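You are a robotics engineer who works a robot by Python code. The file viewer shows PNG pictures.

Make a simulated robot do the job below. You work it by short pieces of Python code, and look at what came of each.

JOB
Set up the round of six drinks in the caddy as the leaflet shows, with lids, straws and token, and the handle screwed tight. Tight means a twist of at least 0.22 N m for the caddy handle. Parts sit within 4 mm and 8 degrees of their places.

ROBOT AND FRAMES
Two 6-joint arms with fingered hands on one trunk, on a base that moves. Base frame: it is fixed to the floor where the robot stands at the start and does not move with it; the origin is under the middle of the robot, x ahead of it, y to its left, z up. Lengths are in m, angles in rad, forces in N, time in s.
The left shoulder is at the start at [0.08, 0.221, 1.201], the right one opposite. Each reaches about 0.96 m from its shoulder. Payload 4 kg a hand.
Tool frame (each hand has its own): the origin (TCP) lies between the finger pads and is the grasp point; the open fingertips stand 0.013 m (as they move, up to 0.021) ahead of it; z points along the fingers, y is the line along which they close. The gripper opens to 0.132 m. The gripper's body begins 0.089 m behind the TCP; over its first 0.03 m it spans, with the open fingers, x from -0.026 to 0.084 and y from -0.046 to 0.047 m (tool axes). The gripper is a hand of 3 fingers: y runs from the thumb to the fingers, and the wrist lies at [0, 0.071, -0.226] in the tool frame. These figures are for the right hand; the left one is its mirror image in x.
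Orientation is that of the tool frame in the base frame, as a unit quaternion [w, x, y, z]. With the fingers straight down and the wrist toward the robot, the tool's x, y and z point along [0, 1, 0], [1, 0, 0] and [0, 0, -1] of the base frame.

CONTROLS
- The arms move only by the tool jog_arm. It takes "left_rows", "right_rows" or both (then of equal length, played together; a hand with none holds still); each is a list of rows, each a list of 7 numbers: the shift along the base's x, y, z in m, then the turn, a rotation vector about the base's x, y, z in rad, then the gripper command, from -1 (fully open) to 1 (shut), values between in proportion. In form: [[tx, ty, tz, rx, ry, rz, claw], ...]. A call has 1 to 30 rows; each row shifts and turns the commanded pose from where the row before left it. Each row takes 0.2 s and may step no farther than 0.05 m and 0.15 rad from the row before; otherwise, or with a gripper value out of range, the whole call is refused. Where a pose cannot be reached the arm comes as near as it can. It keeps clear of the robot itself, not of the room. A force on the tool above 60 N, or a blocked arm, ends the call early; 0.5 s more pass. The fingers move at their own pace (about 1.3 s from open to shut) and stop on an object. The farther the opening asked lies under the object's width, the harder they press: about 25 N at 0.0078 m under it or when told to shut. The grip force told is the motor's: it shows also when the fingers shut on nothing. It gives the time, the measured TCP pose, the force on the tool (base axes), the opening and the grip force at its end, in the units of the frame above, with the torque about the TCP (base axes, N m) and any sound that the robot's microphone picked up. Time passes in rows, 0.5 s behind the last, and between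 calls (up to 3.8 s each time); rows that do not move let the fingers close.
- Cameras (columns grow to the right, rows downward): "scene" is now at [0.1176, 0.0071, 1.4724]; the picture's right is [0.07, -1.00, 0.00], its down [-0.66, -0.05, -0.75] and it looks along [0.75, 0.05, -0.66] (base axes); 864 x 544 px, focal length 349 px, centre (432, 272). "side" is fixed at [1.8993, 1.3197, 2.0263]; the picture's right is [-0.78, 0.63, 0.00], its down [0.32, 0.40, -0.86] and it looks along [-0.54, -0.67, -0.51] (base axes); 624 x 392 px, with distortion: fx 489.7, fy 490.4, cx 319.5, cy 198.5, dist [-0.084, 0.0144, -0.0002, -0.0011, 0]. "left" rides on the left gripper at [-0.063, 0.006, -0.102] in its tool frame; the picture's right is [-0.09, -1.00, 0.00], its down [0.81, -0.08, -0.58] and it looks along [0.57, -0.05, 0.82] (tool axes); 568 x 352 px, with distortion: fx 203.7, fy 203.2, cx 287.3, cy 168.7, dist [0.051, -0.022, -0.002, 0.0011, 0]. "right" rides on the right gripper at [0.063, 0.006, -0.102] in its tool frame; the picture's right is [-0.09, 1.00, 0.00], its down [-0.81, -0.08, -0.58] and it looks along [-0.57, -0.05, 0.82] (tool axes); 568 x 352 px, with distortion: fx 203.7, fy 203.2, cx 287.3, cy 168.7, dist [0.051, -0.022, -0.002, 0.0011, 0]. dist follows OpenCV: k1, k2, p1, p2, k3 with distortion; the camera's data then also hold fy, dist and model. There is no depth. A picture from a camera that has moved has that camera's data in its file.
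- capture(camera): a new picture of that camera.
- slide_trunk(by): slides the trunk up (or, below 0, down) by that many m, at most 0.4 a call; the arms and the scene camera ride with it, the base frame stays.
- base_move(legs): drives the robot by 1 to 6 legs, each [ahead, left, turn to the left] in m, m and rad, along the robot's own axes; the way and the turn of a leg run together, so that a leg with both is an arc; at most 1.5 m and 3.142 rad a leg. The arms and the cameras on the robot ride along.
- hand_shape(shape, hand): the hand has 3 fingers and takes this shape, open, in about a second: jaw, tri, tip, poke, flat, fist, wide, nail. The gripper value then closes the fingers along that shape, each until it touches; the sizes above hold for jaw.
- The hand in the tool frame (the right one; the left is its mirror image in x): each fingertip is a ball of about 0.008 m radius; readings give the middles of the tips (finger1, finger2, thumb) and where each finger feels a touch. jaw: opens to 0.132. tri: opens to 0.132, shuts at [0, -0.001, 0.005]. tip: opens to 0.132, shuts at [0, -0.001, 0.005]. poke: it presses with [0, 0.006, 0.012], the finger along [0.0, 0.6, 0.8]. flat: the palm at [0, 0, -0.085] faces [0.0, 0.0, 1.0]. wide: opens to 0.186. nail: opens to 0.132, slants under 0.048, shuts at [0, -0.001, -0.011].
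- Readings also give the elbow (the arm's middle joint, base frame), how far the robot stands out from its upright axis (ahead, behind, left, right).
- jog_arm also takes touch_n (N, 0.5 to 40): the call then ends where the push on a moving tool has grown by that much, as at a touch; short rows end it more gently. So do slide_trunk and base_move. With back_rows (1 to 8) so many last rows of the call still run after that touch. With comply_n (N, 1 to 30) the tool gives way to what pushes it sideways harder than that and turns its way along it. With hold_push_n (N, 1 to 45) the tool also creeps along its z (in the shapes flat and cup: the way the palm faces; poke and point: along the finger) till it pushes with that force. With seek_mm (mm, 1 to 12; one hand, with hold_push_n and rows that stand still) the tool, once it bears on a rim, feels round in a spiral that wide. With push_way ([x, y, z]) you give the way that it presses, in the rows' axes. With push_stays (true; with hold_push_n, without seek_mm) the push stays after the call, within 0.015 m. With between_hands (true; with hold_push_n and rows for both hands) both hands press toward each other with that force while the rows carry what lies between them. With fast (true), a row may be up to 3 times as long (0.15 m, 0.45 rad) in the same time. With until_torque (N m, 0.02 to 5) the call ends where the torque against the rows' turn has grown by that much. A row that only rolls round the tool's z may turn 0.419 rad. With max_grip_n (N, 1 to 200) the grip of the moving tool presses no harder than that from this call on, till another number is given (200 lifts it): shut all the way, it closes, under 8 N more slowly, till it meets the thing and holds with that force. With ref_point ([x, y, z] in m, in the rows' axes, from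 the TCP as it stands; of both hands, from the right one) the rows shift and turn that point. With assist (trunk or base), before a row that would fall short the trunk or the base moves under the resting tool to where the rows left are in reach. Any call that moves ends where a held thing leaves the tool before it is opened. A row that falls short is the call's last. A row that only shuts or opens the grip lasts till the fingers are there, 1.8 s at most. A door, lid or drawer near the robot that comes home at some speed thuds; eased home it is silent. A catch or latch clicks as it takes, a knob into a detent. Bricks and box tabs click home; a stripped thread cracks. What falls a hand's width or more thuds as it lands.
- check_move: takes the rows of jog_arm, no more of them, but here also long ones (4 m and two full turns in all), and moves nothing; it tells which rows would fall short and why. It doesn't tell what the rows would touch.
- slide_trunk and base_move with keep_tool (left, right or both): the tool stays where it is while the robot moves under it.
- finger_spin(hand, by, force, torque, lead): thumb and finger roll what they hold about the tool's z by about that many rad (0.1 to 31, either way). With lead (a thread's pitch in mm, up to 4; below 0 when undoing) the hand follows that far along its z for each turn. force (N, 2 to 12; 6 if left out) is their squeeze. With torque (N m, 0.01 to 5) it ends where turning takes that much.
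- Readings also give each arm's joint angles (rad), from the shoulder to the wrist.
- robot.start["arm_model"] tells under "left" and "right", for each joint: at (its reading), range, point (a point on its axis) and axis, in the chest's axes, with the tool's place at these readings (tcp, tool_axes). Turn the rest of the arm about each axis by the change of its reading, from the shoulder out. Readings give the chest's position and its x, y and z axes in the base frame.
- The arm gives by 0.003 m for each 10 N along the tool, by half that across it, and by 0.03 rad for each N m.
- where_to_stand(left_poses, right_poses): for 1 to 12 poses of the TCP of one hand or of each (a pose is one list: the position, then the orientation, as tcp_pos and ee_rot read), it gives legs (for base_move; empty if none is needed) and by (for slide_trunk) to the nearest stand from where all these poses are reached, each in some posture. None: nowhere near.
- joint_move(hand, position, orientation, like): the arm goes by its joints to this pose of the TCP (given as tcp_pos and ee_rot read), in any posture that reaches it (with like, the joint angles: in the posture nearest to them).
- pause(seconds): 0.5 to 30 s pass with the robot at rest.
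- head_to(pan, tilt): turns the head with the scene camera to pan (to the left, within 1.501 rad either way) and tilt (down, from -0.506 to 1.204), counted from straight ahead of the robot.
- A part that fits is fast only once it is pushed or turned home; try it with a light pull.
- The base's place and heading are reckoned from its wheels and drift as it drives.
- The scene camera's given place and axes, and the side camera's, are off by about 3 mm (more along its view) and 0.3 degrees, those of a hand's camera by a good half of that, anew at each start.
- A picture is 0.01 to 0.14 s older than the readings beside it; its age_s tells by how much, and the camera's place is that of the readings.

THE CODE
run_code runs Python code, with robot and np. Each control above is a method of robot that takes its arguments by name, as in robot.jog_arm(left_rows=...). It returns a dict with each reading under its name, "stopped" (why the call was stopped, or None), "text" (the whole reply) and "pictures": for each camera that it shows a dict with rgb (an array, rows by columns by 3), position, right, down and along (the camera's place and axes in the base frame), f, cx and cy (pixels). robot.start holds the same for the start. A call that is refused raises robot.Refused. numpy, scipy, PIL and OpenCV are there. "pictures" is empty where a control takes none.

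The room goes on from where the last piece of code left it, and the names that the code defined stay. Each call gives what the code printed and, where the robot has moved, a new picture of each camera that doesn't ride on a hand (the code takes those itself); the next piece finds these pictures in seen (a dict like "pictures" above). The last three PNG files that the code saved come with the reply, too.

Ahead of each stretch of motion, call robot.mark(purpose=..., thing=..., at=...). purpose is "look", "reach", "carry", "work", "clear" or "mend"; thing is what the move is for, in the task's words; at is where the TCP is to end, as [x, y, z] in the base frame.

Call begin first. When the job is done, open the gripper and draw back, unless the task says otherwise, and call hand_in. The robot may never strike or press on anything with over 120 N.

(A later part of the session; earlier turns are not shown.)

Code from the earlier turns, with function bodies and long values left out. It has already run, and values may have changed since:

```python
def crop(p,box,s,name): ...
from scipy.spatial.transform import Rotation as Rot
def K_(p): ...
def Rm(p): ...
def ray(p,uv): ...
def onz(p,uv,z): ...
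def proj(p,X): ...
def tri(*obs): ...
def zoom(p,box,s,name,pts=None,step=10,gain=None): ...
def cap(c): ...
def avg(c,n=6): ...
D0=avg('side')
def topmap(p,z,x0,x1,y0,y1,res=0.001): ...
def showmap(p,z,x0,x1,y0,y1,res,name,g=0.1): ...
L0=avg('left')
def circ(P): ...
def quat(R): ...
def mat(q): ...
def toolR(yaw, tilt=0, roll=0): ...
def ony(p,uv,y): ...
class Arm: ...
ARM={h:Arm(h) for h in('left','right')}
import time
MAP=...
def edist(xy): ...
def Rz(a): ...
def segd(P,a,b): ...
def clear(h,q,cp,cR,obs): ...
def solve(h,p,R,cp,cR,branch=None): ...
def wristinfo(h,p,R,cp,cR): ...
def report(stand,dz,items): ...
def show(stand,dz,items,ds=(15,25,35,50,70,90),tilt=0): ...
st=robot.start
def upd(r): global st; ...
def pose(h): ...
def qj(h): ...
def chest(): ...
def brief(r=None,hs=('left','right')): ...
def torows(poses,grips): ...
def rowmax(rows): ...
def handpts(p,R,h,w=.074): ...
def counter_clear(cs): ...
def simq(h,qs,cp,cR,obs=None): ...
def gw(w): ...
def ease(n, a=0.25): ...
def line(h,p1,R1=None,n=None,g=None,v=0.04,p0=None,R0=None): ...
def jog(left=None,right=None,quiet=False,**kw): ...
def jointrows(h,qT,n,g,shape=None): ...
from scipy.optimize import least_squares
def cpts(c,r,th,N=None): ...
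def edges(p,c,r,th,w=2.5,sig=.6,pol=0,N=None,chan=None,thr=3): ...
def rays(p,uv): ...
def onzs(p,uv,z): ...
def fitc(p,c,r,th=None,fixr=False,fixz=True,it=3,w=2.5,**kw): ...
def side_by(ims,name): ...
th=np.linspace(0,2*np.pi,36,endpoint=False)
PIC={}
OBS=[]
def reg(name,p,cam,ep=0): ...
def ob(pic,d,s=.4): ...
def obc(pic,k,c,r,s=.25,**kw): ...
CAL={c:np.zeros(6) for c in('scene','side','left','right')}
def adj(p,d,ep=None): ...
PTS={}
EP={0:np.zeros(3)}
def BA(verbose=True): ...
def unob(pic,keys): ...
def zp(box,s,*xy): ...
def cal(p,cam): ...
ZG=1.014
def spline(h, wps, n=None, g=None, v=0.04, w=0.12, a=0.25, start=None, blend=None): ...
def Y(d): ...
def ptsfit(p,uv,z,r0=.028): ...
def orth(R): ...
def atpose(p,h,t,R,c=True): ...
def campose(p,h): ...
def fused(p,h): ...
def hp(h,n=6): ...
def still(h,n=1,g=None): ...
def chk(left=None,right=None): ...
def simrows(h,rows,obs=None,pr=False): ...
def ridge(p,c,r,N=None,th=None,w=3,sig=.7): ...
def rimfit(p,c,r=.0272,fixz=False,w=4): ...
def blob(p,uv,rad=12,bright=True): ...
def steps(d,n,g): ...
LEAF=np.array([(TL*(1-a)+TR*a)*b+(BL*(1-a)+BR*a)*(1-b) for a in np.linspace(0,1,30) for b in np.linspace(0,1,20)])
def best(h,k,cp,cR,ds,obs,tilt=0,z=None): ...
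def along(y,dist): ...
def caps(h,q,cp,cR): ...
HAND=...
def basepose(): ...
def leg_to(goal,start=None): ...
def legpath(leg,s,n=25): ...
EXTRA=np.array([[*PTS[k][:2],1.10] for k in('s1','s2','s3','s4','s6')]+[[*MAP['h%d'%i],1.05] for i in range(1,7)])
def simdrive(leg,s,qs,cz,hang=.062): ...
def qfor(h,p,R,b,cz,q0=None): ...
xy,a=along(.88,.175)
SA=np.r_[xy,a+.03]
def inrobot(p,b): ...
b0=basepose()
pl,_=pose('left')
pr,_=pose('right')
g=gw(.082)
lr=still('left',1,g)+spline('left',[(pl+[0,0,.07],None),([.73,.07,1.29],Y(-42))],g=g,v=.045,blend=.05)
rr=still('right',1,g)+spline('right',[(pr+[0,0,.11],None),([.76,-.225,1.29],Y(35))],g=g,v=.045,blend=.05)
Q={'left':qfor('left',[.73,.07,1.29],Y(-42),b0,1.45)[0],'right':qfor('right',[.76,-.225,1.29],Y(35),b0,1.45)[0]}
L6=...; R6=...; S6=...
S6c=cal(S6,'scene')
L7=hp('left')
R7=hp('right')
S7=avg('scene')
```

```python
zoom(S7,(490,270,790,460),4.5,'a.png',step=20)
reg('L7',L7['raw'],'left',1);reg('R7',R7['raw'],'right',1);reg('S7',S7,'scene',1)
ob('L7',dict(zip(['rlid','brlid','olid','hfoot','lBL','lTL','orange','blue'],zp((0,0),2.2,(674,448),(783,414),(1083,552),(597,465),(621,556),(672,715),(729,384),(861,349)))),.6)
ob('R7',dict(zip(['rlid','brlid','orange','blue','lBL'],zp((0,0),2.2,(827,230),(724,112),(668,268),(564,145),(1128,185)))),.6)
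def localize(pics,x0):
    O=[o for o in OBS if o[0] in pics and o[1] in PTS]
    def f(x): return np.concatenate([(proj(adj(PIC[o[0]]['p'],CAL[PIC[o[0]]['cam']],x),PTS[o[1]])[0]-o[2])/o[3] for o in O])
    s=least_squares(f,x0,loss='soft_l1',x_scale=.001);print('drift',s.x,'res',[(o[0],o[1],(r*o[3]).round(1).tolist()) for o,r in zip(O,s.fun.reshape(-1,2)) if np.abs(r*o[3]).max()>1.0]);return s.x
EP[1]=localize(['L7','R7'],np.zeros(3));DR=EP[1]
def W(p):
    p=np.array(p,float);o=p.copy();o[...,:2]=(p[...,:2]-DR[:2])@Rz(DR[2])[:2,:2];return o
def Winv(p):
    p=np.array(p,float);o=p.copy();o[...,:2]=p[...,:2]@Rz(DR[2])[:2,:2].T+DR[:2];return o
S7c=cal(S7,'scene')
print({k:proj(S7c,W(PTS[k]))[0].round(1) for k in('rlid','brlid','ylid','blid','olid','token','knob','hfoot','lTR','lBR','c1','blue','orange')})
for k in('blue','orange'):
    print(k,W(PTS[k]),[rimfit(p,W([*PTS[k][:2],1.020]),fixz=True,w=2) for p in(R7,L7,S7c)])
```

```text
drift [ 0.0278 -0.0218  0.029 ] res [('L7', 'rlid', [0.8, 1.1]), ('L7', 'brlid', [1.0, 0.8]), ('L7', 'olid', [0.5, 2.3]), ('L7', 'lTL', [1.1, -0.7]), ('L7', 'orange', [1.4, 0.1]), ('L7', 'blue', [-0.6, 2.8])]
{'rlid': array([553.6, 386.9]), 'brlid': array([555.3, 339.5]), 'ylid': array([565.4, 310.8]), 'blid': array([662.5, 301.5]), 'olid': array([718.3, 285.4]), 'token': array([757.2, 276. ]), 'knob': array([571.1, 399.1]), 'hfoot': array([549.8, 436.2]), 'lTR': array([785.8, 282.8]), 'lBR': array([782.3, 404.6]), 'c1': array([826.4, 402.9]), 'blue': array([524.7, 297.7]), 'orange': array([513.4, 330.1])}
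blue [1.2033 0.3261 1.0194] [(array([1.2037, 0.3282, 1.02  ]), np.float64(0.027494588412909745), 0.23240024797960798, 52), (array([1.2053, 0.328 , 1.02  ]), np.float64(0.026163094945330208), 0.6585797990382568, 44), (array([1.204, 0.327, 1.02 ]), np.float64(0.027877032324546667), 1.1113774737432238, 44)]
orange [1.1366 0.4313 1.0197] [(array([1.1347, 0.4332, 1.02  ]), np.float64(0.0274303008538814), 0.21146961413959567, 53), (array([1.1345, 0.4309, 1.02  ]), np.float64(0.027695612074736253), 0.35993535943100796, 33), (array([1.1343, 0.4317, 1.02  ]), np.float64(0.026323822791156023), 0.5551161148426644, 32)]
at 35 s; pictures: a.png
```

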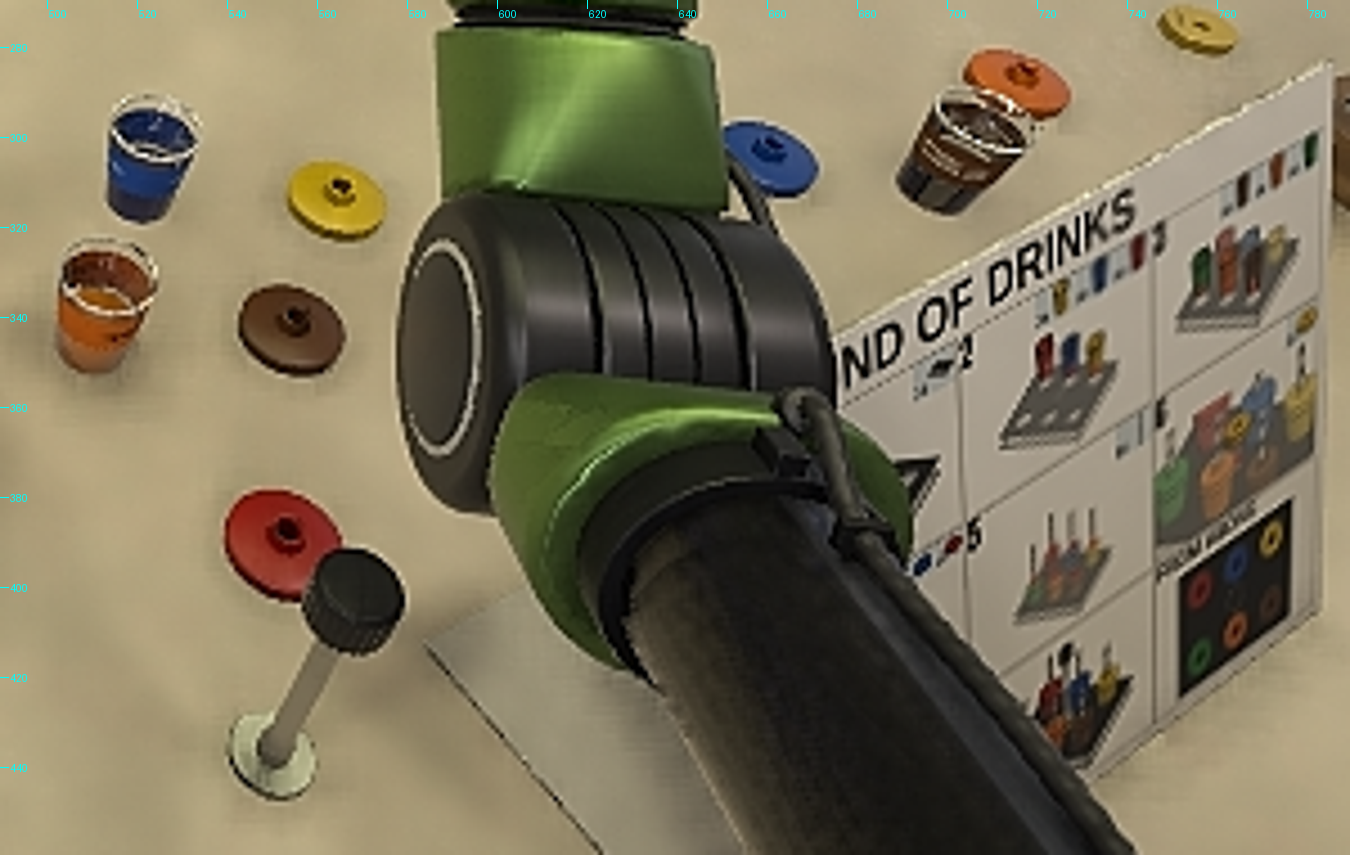

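```python
ob('S7',dict(zip(['rlid','brlid','ylid','blid','olid','token','knob','hfoot','lTR','lBR','blue','orange','brown'],zp((490,270),4.5,(289,528),(297,316),(342,186),(775,144),(1028,68),(1202,25),(361,587),(273,754),(1330,63),(1321,608),(154,128),(110,276),(982,116)))),.45)
t0=time.time();BA();print(time.time()-t0);DR=EP[1]
OB=lambda *a: W(np.concatenate(a))
S7c=cal(S7,'scene')
pb=W(PTS['blue']);po=W(PTS['orange']);print(pb,po)
pb=np.r_[pb[:2],ZG]
rr=spline('right',[(pb+[0,0,.12],Y(-2)),(pb-Y(-2)@[0,.001,0],None)],g=gw(.082),v=.045,blend=.06)
simrows('right',rr,obs=OB(LEAF,HAND));print(chk(None,rr))
```

```text
scene [-0.5  2.7 -3.7 -7.4  2.3  4.1] +- [1.3 1.6 1.4 1.6 1.4 1.2]
side [ 0.2  0.1 -1.2 -1.1  4.6 -0.6] +- [1.9 1.8 3.2 1.1 1.1 2.4]
left [ 1.3 -0.2 -1.  -2.2  1.4 -2.8] +- [1.  0.9 1.2 1.6 1.7 1.8]
right [ 0.7  1.1  1.1 -2.7  2.4  1.1] +- [0.9 1.  1.3 2.  1.6 1.6]
{0: [0.0, 0.0, 0.0], 1: [0.0268, -0.0194, 0.0249]}
{'blid': [1.0269, -0.0338, 0.9693], 'blue': [1.2231, 0.3372, 1.0169], 'brlid': [1.0954, 0.3344, 0.9685], 'brown': [0.9558, -0.1029, 1.0175], 'c1': [0.647, -0.037, 0.9832], 'c3': [0.5639, -0.3151, 0.9843], 'c4': [0.4459, 0.0227, 0.9834], 'c6': [0.3622, -0.2552, 0.9845], 'glid': [0.8547, -0.1555, 0.9685], 'green': [1.0893, 0.06, 1.0186], 'h1': [0.5861, -0.0745, 0.9849], 'h2': [0.56, -0.1627, 0.9845], 'h3': [0.5335, -0.2509, 0.9845], 'h4': [0.4749, -0.0414, 0.9846], 'h5': [0.4486, -0.1294, 0.985], 'h6': [0.422, -0.2176, 0.9851], 'hfoot': [0.9245, 0.5266, 0.955], 'knob': [0.9242, 0.5264, 1.1158], 'lBL': [0.7324, 0.4368, 0.9548], 'lBR': [0.6928, 0.0193, 0.9564], 'lTL': [0.8777, 0.4195, 1.215], 'lTR': [0.8431, 0.0039, 1.2135], 'olid': [0.9767, -0.2473, 0.968], 'orange': [1.1502, 0.4408, 1.0188], 'r1': [0.5857, -0.0731, 1.0298], 'r3': [0.5348, -0.2508, 1.028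], 'red': [0.6995, 0.527, 1.0199], 'rk1': [0.6806, -0.2785, 0.9891], 'rk2': [0.6632, -0.3366, 0.99], 'rlid': [0.9997, 0.441, 0.9685], 's1': [0.6957, -0.3145, 1.0956], 's2': [0.7242, -0.3235, 1.0969], 's3': [0.7536, -0.3319, 1.096], 's4': [0.7825, -0.3406, 1.0959], 's6': [0.8408, -0.3558, 1.0971], 'studtop': [0.5052, -0.1462, 1.0066], 'token': [0.9362, -0.4144, 0.9589], 'yellow': [0.6088, -0.3615, 1.0201], 'ylid': [1.1521, 0.2326, 0.9676]}
bad [('S2', 's1', [1.2, -0.9]), ('D0', 'blue', [-1.1, 0.4]), ('L6', 'c1', [0.0, 2.1]), ('R6', 'brlid', [-1.3, 0.2]), ('L7', 'blue', [-1.0, 0.6])]
6.187273025512695
[1.2048 0.3267 1.0169] [1.1345 0.432  1.0188]
right 9 rows (np.float64(0.04), np.float64(0.002)) joint margin 0.12 clear 0.054 ikerr 0.0000 arm low 1.173 [ 0.03  0.93  0.72 -2.69  1.1  -0.74]
True
at 35 s; pictures: scene, side
```

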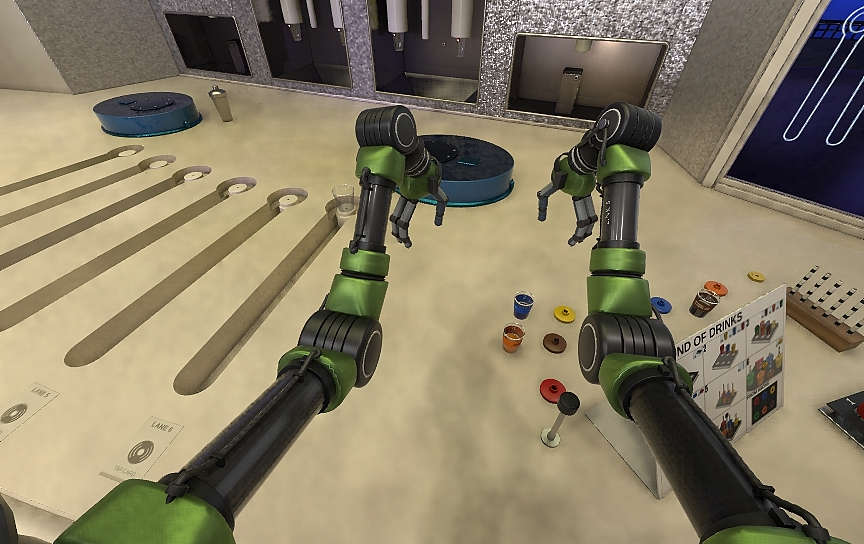

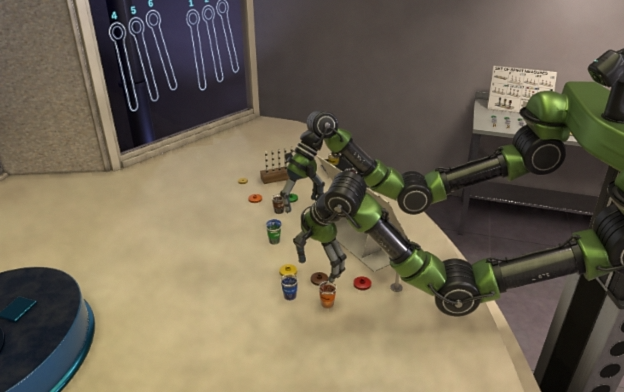

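```python
pb=np.array([1.2045,.3275,ZG])-Y(-2)@[0,.002,0]
robot.mark(purpose='reach',thing='blue cup',at=pb.tolist())
jog(right=spline('right',[(pb+[0,0,.12],Y(-2)),(pb,None)],g=gw(.082),v=.045,blend=.06))
def cupcheck(h,c0,name='a.png',z=None):
    p=hp(h);c,r,m,n=rimfit(p,c0,fixz=True,w=6);c2,_,m2,_=rimfit(p,c,r=.0271)
    print('rim',c,round(r,4),round(m,2),n,'free z',c2,'tool',p['R'].T@(c-p['t']),'tcp',p['t'])
    zoom(p,(170,60,400,240),4,name,proj(p,np.r_[cpts(c,r,th),cpts(c-[0,0,.0665],.021,th)]),step=20);return p,c
R8,c=cupcheck('right',[1.2045,.3275,1.0198])
```

```text
t 37.3 stopped: None | base [0.6871, 0.9717, -0.647] chest z 1.449
  right [1.2072, 0.3283, 1.0148] yaw -1.8 z [-0.001 -0.001 -1.   ] F [-0.2, -0.4, 0.5] T [0.0, 0.02, 0.01] w 0.0809 g 0.0 q [ 0.031  0.911  0.749 -2.697  1.112 -0.737]
  + right joints allow a turn about the tool's z of [0.175, -0.349]
rim [1.2036 0.3287 1.0198] 0.0276 0.17 70 free z [1.2035 0.3275 1.0216] tool [-0.0005  0.0029 -0.0056] tcp [1.2064 0.3281 1.0141]
at 37 s; pictures: scene, side, a.png
```

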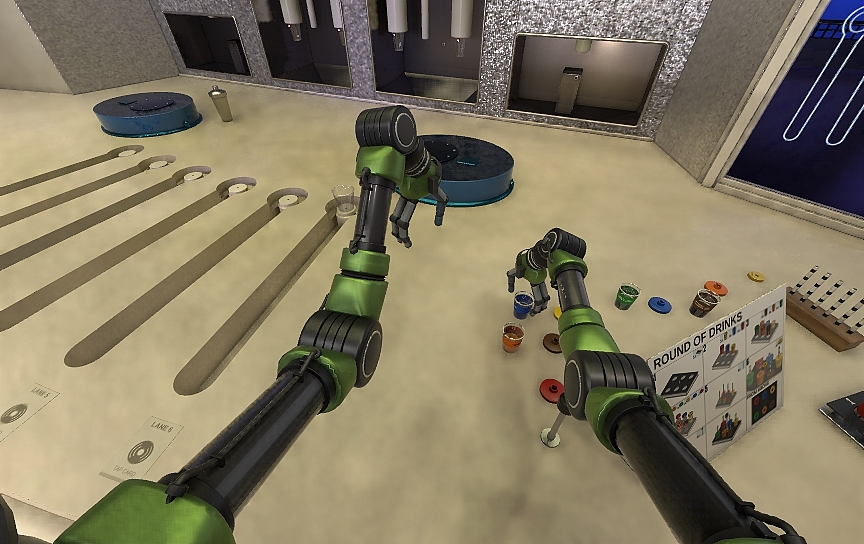

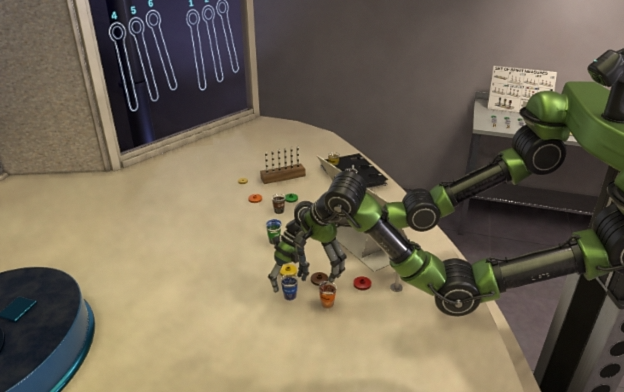

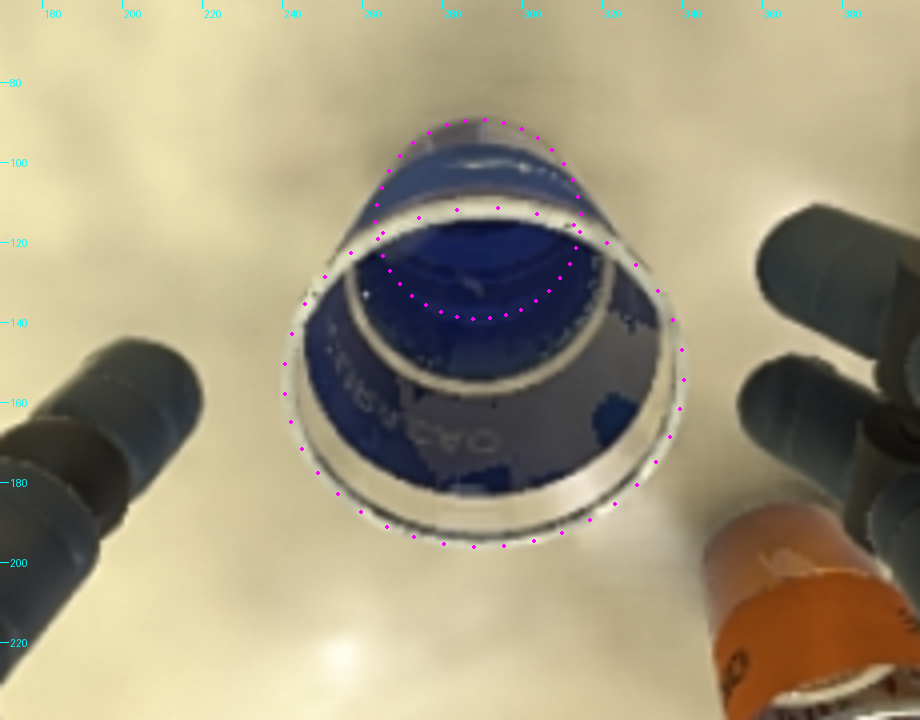

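```python
jog(right=still('right',1,1.),max_grip_n=12)
for k in('blue','orange','green','brown','rlid','brlid','ylid','blid','glid','olid','token','s1','s6','h1','h2','h3','h4','h5','h6'):MAP[k]=tuple(PTS[k][:2].round(4))
TL,TR,BL,BR=[PTS[k] for k in('lTL','lTR','lBL','lBR')]
LEAF=np.array([(TL*(1-a)+TR*a)*b+(BL*(1-a)+BR*a)*(1-b) for a in np.linspace(0,1,30) for b in np.linspace(0,1,20)])
STR=np.array([[*(PTS['s1'][:2]+(PTS['s6'][:2]-PTS['s1'][:2])*i/5),z] for i in range(6) for z in(1.02,1.06,1.097)])
out=[]
for ye in np.arange(-.35,.16,.05):
  for dh in(.2,.4,.6,.8):
    xy,a=along(ye,.17+.05*abs(dh));cR=Rz(a+dh)
    for dz in(.18,.25,.32):
        cp=np.r_[xy,1.2022+dz]
        for tl in(0,15,25,35):
            b=[x for x in best('right','green',cp,cR,(35,55,75,90),np.r_[LEAF,STR],tilt=np.radians(tl)) if x[1]<.703]
            if b:
                b=max(b,key=lambda x:x[2]);b4=best('right','h4',cp,cR,(20,35,55,75),LEAF,tilt=np.radians(tl),z=1.06)
                out.append((b[2],round(ye,2),dh,dz,tl,b,max(b4,key=lambda x:x[3]) if b4 else None,np.r_[xy,a+dh].round(3)))
for tl in(0,15,25,35):
    for dz in(.18,.25,.32):
        o=sorted([x for x in out if x[4]==tl and x[3]==dz],key=lambda x:-x[0])
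        [print(x) for x in o[:2]]
```

```text
t 40.0 stopped: None | base [0.6871, 0.9717, -0.647] chest z 1.449
  right [1.2054, 0.328, 1.0153] yaw -1.8 z [-0.001 -0.001 -1.   ] F [-0.7, 1.0, -0.3] T [0.05, 0.0, 0.02] w 0.0438 g 12.0 q [ 0.033  0.908  0.757 -2.697  1.115 -0.735]
  + left_mean force [0.05, 0.18, 0.03]
  + right_mean force [0.0, -0.05, 0.02]
  + right_touch [[0.009, 0.0262, 0.0046], [-0.0088, 0.025, 0.0045], [0.0001, -0.0245, 0.0027]]
  + right joints allow a turn about the tool's z of [0.175, -0.349]
(-0.025, np.float64(0.05), 0.8, 0.18, 0, (35, np.float64(0.697), -0.025, 0.16, 8), None, array([0.186, 0.116, 0.482]))
(-0.031, np.float64(0.15), 0.6, 0.18, 0, (35, np.float64(0.687), -0.031, 0.15, 2), None, array([0.234, 0.22 , 0.241]))
(-0.023, np.float64(0.1), 0.8, 0.25, 0, (35, np.float64(0.695), -0.023, 0.18, 4), None, array([0.205, 0.17 , 0.462]))
(-0.026, np.float64(0.15), 0.8, 0.25, 0, (55, np.float64(0.695), -0.026, 0.33, 0), None, array([0.225, 0.224, 0.441]))
(-0.011, np.float64(0.05), 0.8, 0.18, 15, (90, np.float64(0.701), -0.011, 0.44, 8), None, array([0.186, 0.116, 0.482]))
(-0.02, np.float64(-0.0), 0.8, 0.18, 15, (55, np.float64(0.69), -0.02, 0.2, 11), None, array([0.169, 0.062, 0.501]))
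(-0.013, np.float64(0.05), 0.8, 0.25, 15, (75, np.float64(0.702), -0.013, 0.39, 8), None, array([0.186, 0.116, 0.482]))
(-0.02, np.float64(0.1), 0.8, 0.25, 15, (90, np.float64(0.699), -0.02, 0.44, 4), None, array([0.205, 0.17 , 0.462]))
(-0.007, np.float64(0.15), 0.6, 0.32, 15, (35, np.float64(0.7), -0.007, 0.0, 2), None, array([0.234, 0.22 , 0.241]))
(-0.011, np.float64(0.1), 0.8, 0.32, 15, (55, np.float64(0.694), -0.011, 0.26, 4), None, array([0.205, 0.17 , 0.462]))
(0.016, np.float64(-0.0), 0.8, 0.18, 25, (90, np.float64(0.69), 0.016, 0.47, 11), None, array([0.169, 0.062, 0.501]))
(0.011, np.float64(-0.05), 0.8, 0.18, 25, (75, np.float64(0.697), 0.011, 0.37, 15), None, array([0.153, 0.008, 0.519]))
(-0.003, np.float64(0.05), 0.8, 0.25, 25, (90, np.float64(0.688), -0.003, 0.48, 8), None, array([0.186, 0.116, 0.482]))
(-0.007, np.float64(-0.0), 0.8, 0.25, 25, (75, np.float64(0.693), -0.007, 0.39, 11), None, array([0.169, 0.062, 0.501]))
(-0.013, np.float64(0.1), 0.8, 0.32, 25, (90, np.float64(0.697), -0.013, 0.5, 4), None, array([0.205, 0.17 , 0.462]))
(-0.014, np.float64(0.05), 0.8, 0.32, 25, (75, np.float64(0.699), -0.014, 0.43, 8), None, array([0.186, 0.116, 0.482]))
(0.036, np.float64(-0.05), 0.8, 0.18, 35, (90, np.float64(0.686), 0.036, 0.51, 15), None, array([0.153, 0.008, 0.519]))
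(0.03, np.float64(-0.0), 0.6, 0.18, 35, (90, np.float64(0.693), 0.03, 0.52, 13), None, array([0.179, 0.059, 0.301]))
(0.018, np.float64(-0.0), 0.8, 0.25, 35, (90, np.float64(0.685), 0.018, 0.53, 11), None, array([0.169, 0.062, 0.501]))
(0.012, np.float64(0.05), 0.6, 0.25, 35, (90, np.float64(0.692), 0.012, 0.54, 10), None, array([0.196, 0.113, 0.282]))
(-0.0, np.float64(0.05), 0.8, 0.32, 35, (90, np.float64(0.693), -0.0, 0.58, 8), None, array([0.186, 0.116, 0.482]))
(-0.006, np.float64(0.1), 0.6, 0.32, 35, (90, np.float64(0.701), -0.006, 0.59, 6), None, array([0.214, 0.166, 0.262]))
at 40 s; pictures: scene, side
```

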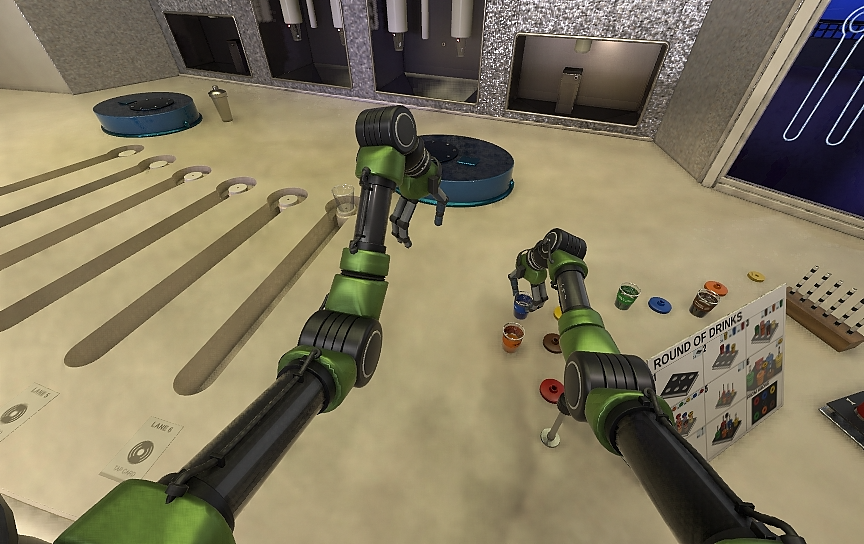

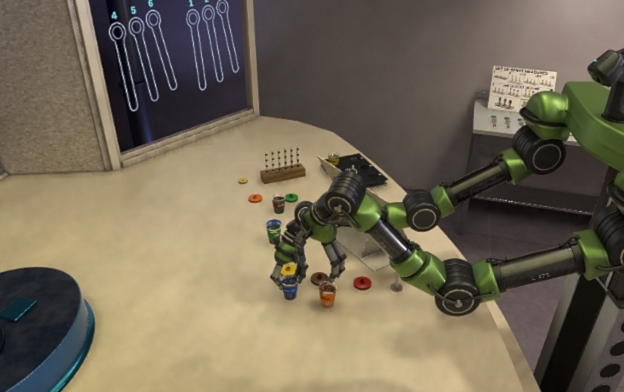

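```python
pr,_=pose('right');po=np.array([1.1345,.432,ZG])-Y(-102)@[0,.001,0]
rr=spline('right',[(pr+[-.005,0,.13],None),([1.10,.235,1.20],Y(-10))],v=.035,blend=.06)
lr=spline('left',[(po+[0,0,.13],Y(-102)),(po,None)],g=gw(.082),v=.04,blend=.07,n=15)
simrows('right',rr,obs=OB(LEAF,HAND));simrows('left',lr,obs=OB(LEAF,HAND))
def pairdist(lr,rr):
    cp,cR=chest();n=max(len(lr),len(rr));S={}
    for h,rows in(('left',lr),('right',rr)):
        p,R=pose(h);q=qj(h);S[h]=[]
        for i in range(n):
            if i<len(rows):p=p+rows[i][:3];R=Rot.from_rotvec(rows[i][3:6]).as_matrix()@R;q,e=ARM[h].ik(cR.T@(p-cp),cR.T@R,q)
            S[h].append(caps(h,q,cp,cR)+handpts(p,R,h,.06)+[(p,p+R[:,2]*.035,.03)])
    u=np.linspace(0,1,8)[:,None]
    return round(min(segd(a+(b-a)*u,c,d)-r-s for A,B in zip(S['left'],S['right']) for a,b,r in A for c,d,s in B),3)
print(pairdist(lr,rr))
if chk(lr,rr) and pairdist(lr,rr)>.03:
    robot.mark(purpose='reach',thing='orange cup',at=po.tolist())
    jog(left=lr,right=rr)
    L8,c=cupcheck('left',[1.1345,.432,1.0198])
```

```text
right 11 rows (np.float64(0.03), np.float64(0.029)) joint margin 0.13 clear 0.032 ikerr 0.0000 arm low 1.174 [ 0.23  1.01  1.11 -2.71  1.55 -0.59]
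left 15 rows (np.float64(0.033), np.float64(0.048)) joint margin 0.25 clear 0.181 ikerr 0.0000 arm low 1.163 [-0.51  0.88  0.81  0.43 -1.13  2.44]
0.09
t 43.4 stopped: None | base [0.6871, 0.9717, -0.647] chest z 1.4516
  left [1.1329, 0.4322, 1.0148] yaw -101.9 z [ 0.002 -0.002 -1.   ] F [0.4, -0.6, 0.1] T [0.0, 0.0, 0.0] w 0.0806 g 0.1 q [-0.511  0.857  0.85   0.422 -1.136  2.456]
  right [1.0984, 0.2334, 1.2006] yaw -10.1 z [ 0.004  0.001 -1.   ] F [-0.2, 0.7, -0.2] T [0.01, -0.04, 0.0] w 0.0438 g 11.9 q [ 0.239  1.002  1.126 -2.707  1.559 -0.586]
  + right_touch [[0.0089, 0.0268, 0.0049], [-0.0094, 0.0256, 0.0036], [0.0001, -0.0239, 0.0025]]
  + left joints allow a turn about the tool's z of [0.524, -0.349]
  + right joints allow a turn about the tool's z of [0.175, -1.047]
rim [1.1324 0.4325 1.0198] 0.028 0.12 65 free z [1.1343 0.4322 1.0228] tool [-0.      0.0003 -0.0046] tcp [1.1324 0.4322 1.0152]
at 43 s; pictures: scene, side, a.png
```

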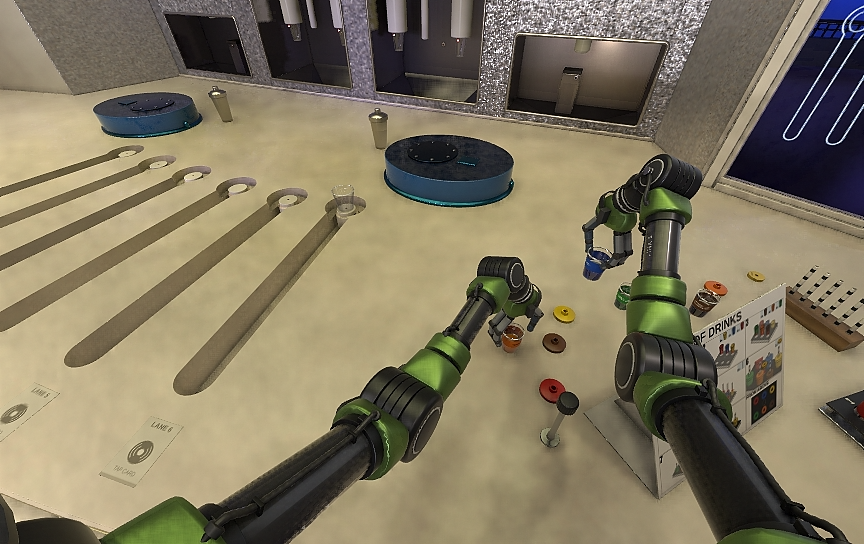

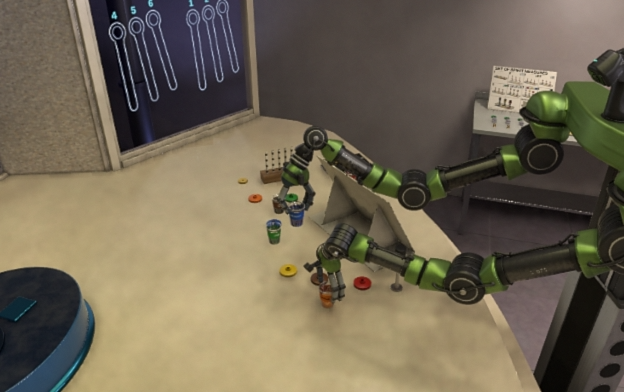

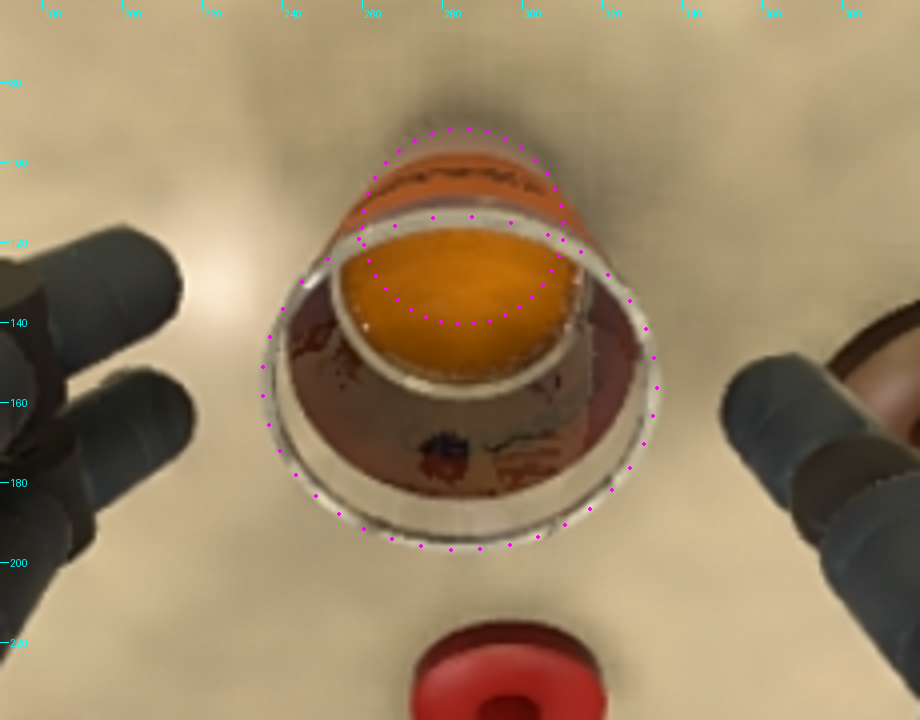

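```python
pl,_=pose('left')
jog(left=still('left',1,1.),max_grip_n=12)
robot.mark(purpose='carry',thing='blue cup and orange cup',at=[.56,-.163,1.06])
lr=spline('left',[(pl+[0,0,.1],None),([1.125,.47,1.19],None)],v=.035)
simrows('left',lr,obs=OB(LEAF,HAND))
if st['left_width']>.035 and chk(lr):
    jog(left=lr)
    upd(robot.slide_trunk(by=min(.13,st['trunk travel left (down, up)'][1])));brief()
def truebase():
    b=basepose();return np.r_[Winv(np.r_[b[:2],0])[:2],b[2]+DR[2]]
M=np.array([.155,-.09,.1]);leg=leg_to(M,truebase());print(truebase(),edist(M[:2]))
simdrive(leg,truebase(),{h:qj(h) for h in('left','right')},chest()[0][2])
for h,k in(('right','h2'),('left','h5'),('right','h6'),('right','h4')):print(h,k,best(h,k,np.r_[M[:2],1.58],Rz(M[2]),(28,35,45,60,80),LEAF,z=1.06))
```

```text
t 46.0 stopped: None | base [0.6871, 0.9717, -0.647] chest z 1.4516
  left [1.1323, 0.4313, 1.0157] yaw -101.9 z [ 0.002 -0.004 -1.   ] F [0.2, 0.1, 0.1] T [0.02, -0.02, 0.03] w 0.0454 g 12.5 q [-0.511  0.855  0.857  0.422 -1.14   2.457]
  + left_mean force [-0.12, 0.1, -0.02]
  + left_touch [[-0.0091, 0.0271, 0.0034], [0.0089, 0.0255, 0.0054], [-0.002, -0.023, 0.0032]]
  + right_mean force [0.0, 0.17, -0.48]
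  + right_touch [[0.009, 0.0258, 0.0059], [-0.0088, 0.025, 0.0045], [0.0004, -0.0241, 0.0034]]
  + left joints allow a turn about the tool's z of [0.524, -0.349]
left 7 rows (np.float64(0.033), np.float64(0.0)) joint margin 0.36 clear 0.180 ikerr 0.0000 arm low 1.166 [-0.5   0.89  1.31  0.39 -1.6   2.64]
t 47.9 stopped: None | base [0.6871, 0.9717, -0.647] chest z 1.4516
  left [1.1265, 0.4706, 1.1907] yaw -101.8 z [ 0.002 -0.004 -1.   ] F [-0.9, 0.0, -0.2] T [-0.02, 0.03, -0.01] w 0.045 g 12.1 q [-0.497  0.894  1.319  0.389 -1.606  2.644]
  + left_touch [[-0.0105, 0.0279, 0.0043], [0.0091, 0.0253, 0.0044], [-0.0023, -0.023, 0.0027]]
  + right_touch [[0.0087, 0.0262, 0.0048], [-0.01, 0.025, 0.0036], [-0.0003, -0.0241, 0.0028]]
  + left joints allow a turn about the tool's z of [1.047, -0.349]
t 50.1 stopped: None | base [0.6871, 0.9717, -0.647] chest z 1.5802
  left [1.1265, 0.469, 1.3195] yaw -101.9 z [-0.    -0.002 -1.   ] F [-1.3, 0.2, -0.4] T [-0.05, -0.02, 0.03] w 0.045 g 11.7 q [-0.497  0.894  1.316  0.389 -1.606  2.644]
  right [1.0997, 0.2314, 1.3295] yaw -10.1 z [ 0.003  0.003 -1.   ] F [-0.6, -0.5, 0.2] T [-0.01, -0.02, 0.03] w 0.0438 g 12.0 q [ 0.239  1.004  1.124 -2.705  1.557 -0.588]
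  + left_touch [[-0.0104, 0.0268, 0.0041], [0.0093, 0.0245, 0.0046], [-0.0017, -0.0232, 0.0036]]
  + right_touch [[0.009, 0.0261, 0.0054], [-0.0087, 0.0255, 0.004], [0.0005, -0.0246, 0.0035]]
[ 0.6894  0.9691 -0.6221] 0.1824540938188718
leg [-0.248 -1.187  0.722] centre-edge 0.173 base-foot 0.018 column-ledge 0.059 {'left': 0.046, 'right': 0.137}
right h2 [(28, np.float64(0.404), 0.236, 0.11, 24), (35, np.float64(0.407), 0.236, 0.19, 24), (45, np.float64(0.414), 0.236, 0.28, 24), (60, np.float64(0.426), 0.225, 0.37, 24), (80, np.float64(0.444), 0.209, 0.15, 24)]
left h5 [(28, np.float64(0.418), 0.267, 0.44, -48), (35, np.float64(0.422), 0.269, 0.46, -48), (45, np.float64(0.429), 0.273, 0.48, -48), (60, np.float64(0.441), 0.282, 0.37, -48), (80, np.float64(0.459), 0.297, 0.16, -48)]
right h6 [(28, np.float64(0.322), 0.367, 0.14, 26), (35, np.float64(0.324), 0.367, 0.14, 26), (45, np.float64(0.329), 0.363, 0.16, 26), (60, np.float64(0.337), 0.349, 0.18, 26), (80, np.float64(0.35), 0.336, 0.11, 26)]
right h4 [(28, np.float64(0.407), 0.228, 0.11, 49), (35, np.float64(0.411), 0.225, 0.18, 49), (45, np.float64(0.418), 0.221, 0.28, 49), (60, np.float64(0.43), 0.219, 0.37, 49), (80, np.float64(0.448), 0.225, 0.15, 49)]
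at 50 s; pictures: scene, side
```

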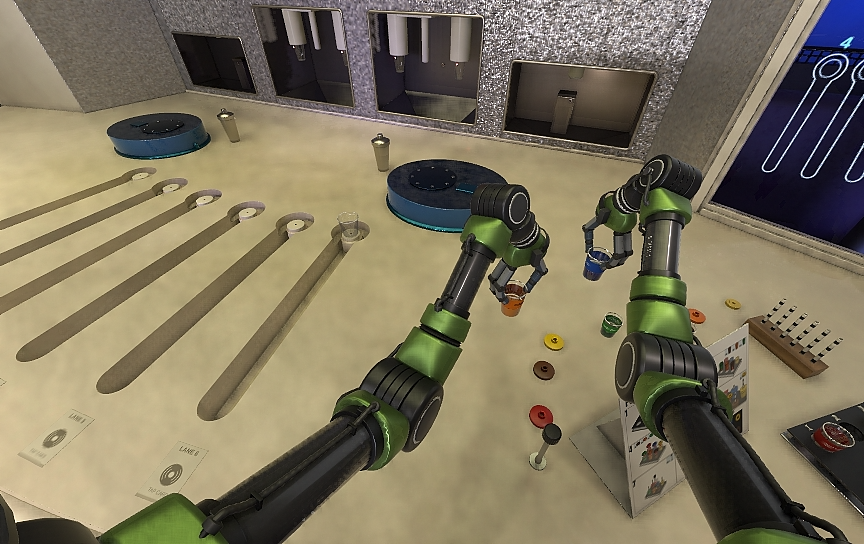

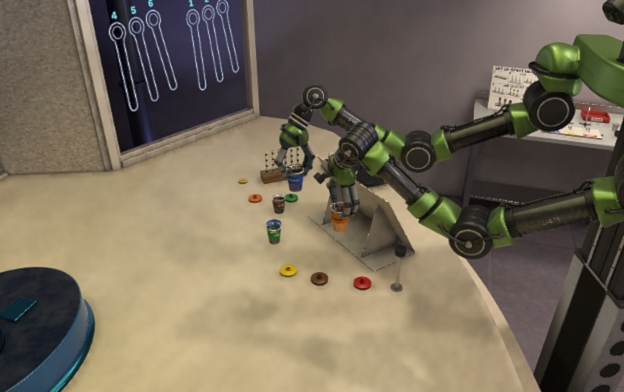

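```python
M1=np.array([.105,-.06,.05]);leg=leg_to(M1,truebase())
simdrive(leg,truebase(),{h:qj(h) for h in('left','right')},chest()[0][2])
upd(robot.base_move(legs=[leg]));brief()
S9=avg('scene');S9c=cal(S9,'scene');L9=hp('left');R9=hp('right')
zoom(S9,(330,290,650,544),4,'a.png',proj(S9c,W(np.array([PTS[k] for k in('h2','h4','h5','h6','c1','c3','c4','c6','r1','r3','lBR')]))),step=20,gain=.8)
zoom(L9,(0,0,568,352),2.2,'b.png',step=50);zoom(R9,(0,0,568,352),2.2,'c.png',step=50)
```

```text
leg [-0.275 -1.174  0.672] centre-edge 0.173 base-foot 0.073 column-ledge 0.086 {'left': 0.046, 'right': 0.119}
t 57.0 stopped: None | base [0.0924, -0.0393, 0.039] chest z 1.5797
  left [0.755, -0.147, 1.3204] yaw -62.3 z [ 0.004 -0.001 -1.   ] F [0.2, 0.4, -0.6] T [-0.02, 0.01, 0.01] w 0.0449 g 12.2 q [-0.496  0.892  1.321  0.389 -1.607  2.644]
  right [0.8855, -0.3477, 1.3304] yaw 29.3 z [ 0.     0.004 -1.   ] F [0.1, -0.2, -0.8] T [-0.04, -0.02, -0.01] w 0.0439 g 12.2 q [ 0.237  1.002  1.129 -2.707  1.56  -0.585]
  + left_touch [[-0.0098, 0.0273, 0.0042], [0.0095, 0.0249, 0.0053], [-0.002, -0.0228, 0.0034]]
  + right_touch [[0.0097, 0.0259, 0.0052], [-0.0084, 0.0256, 0.0046], [0.0004, -0.024, 0.003]]
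  + cut short leg 1
at 57 s; pictures: scene, side, a.png, b.png, c.png
```

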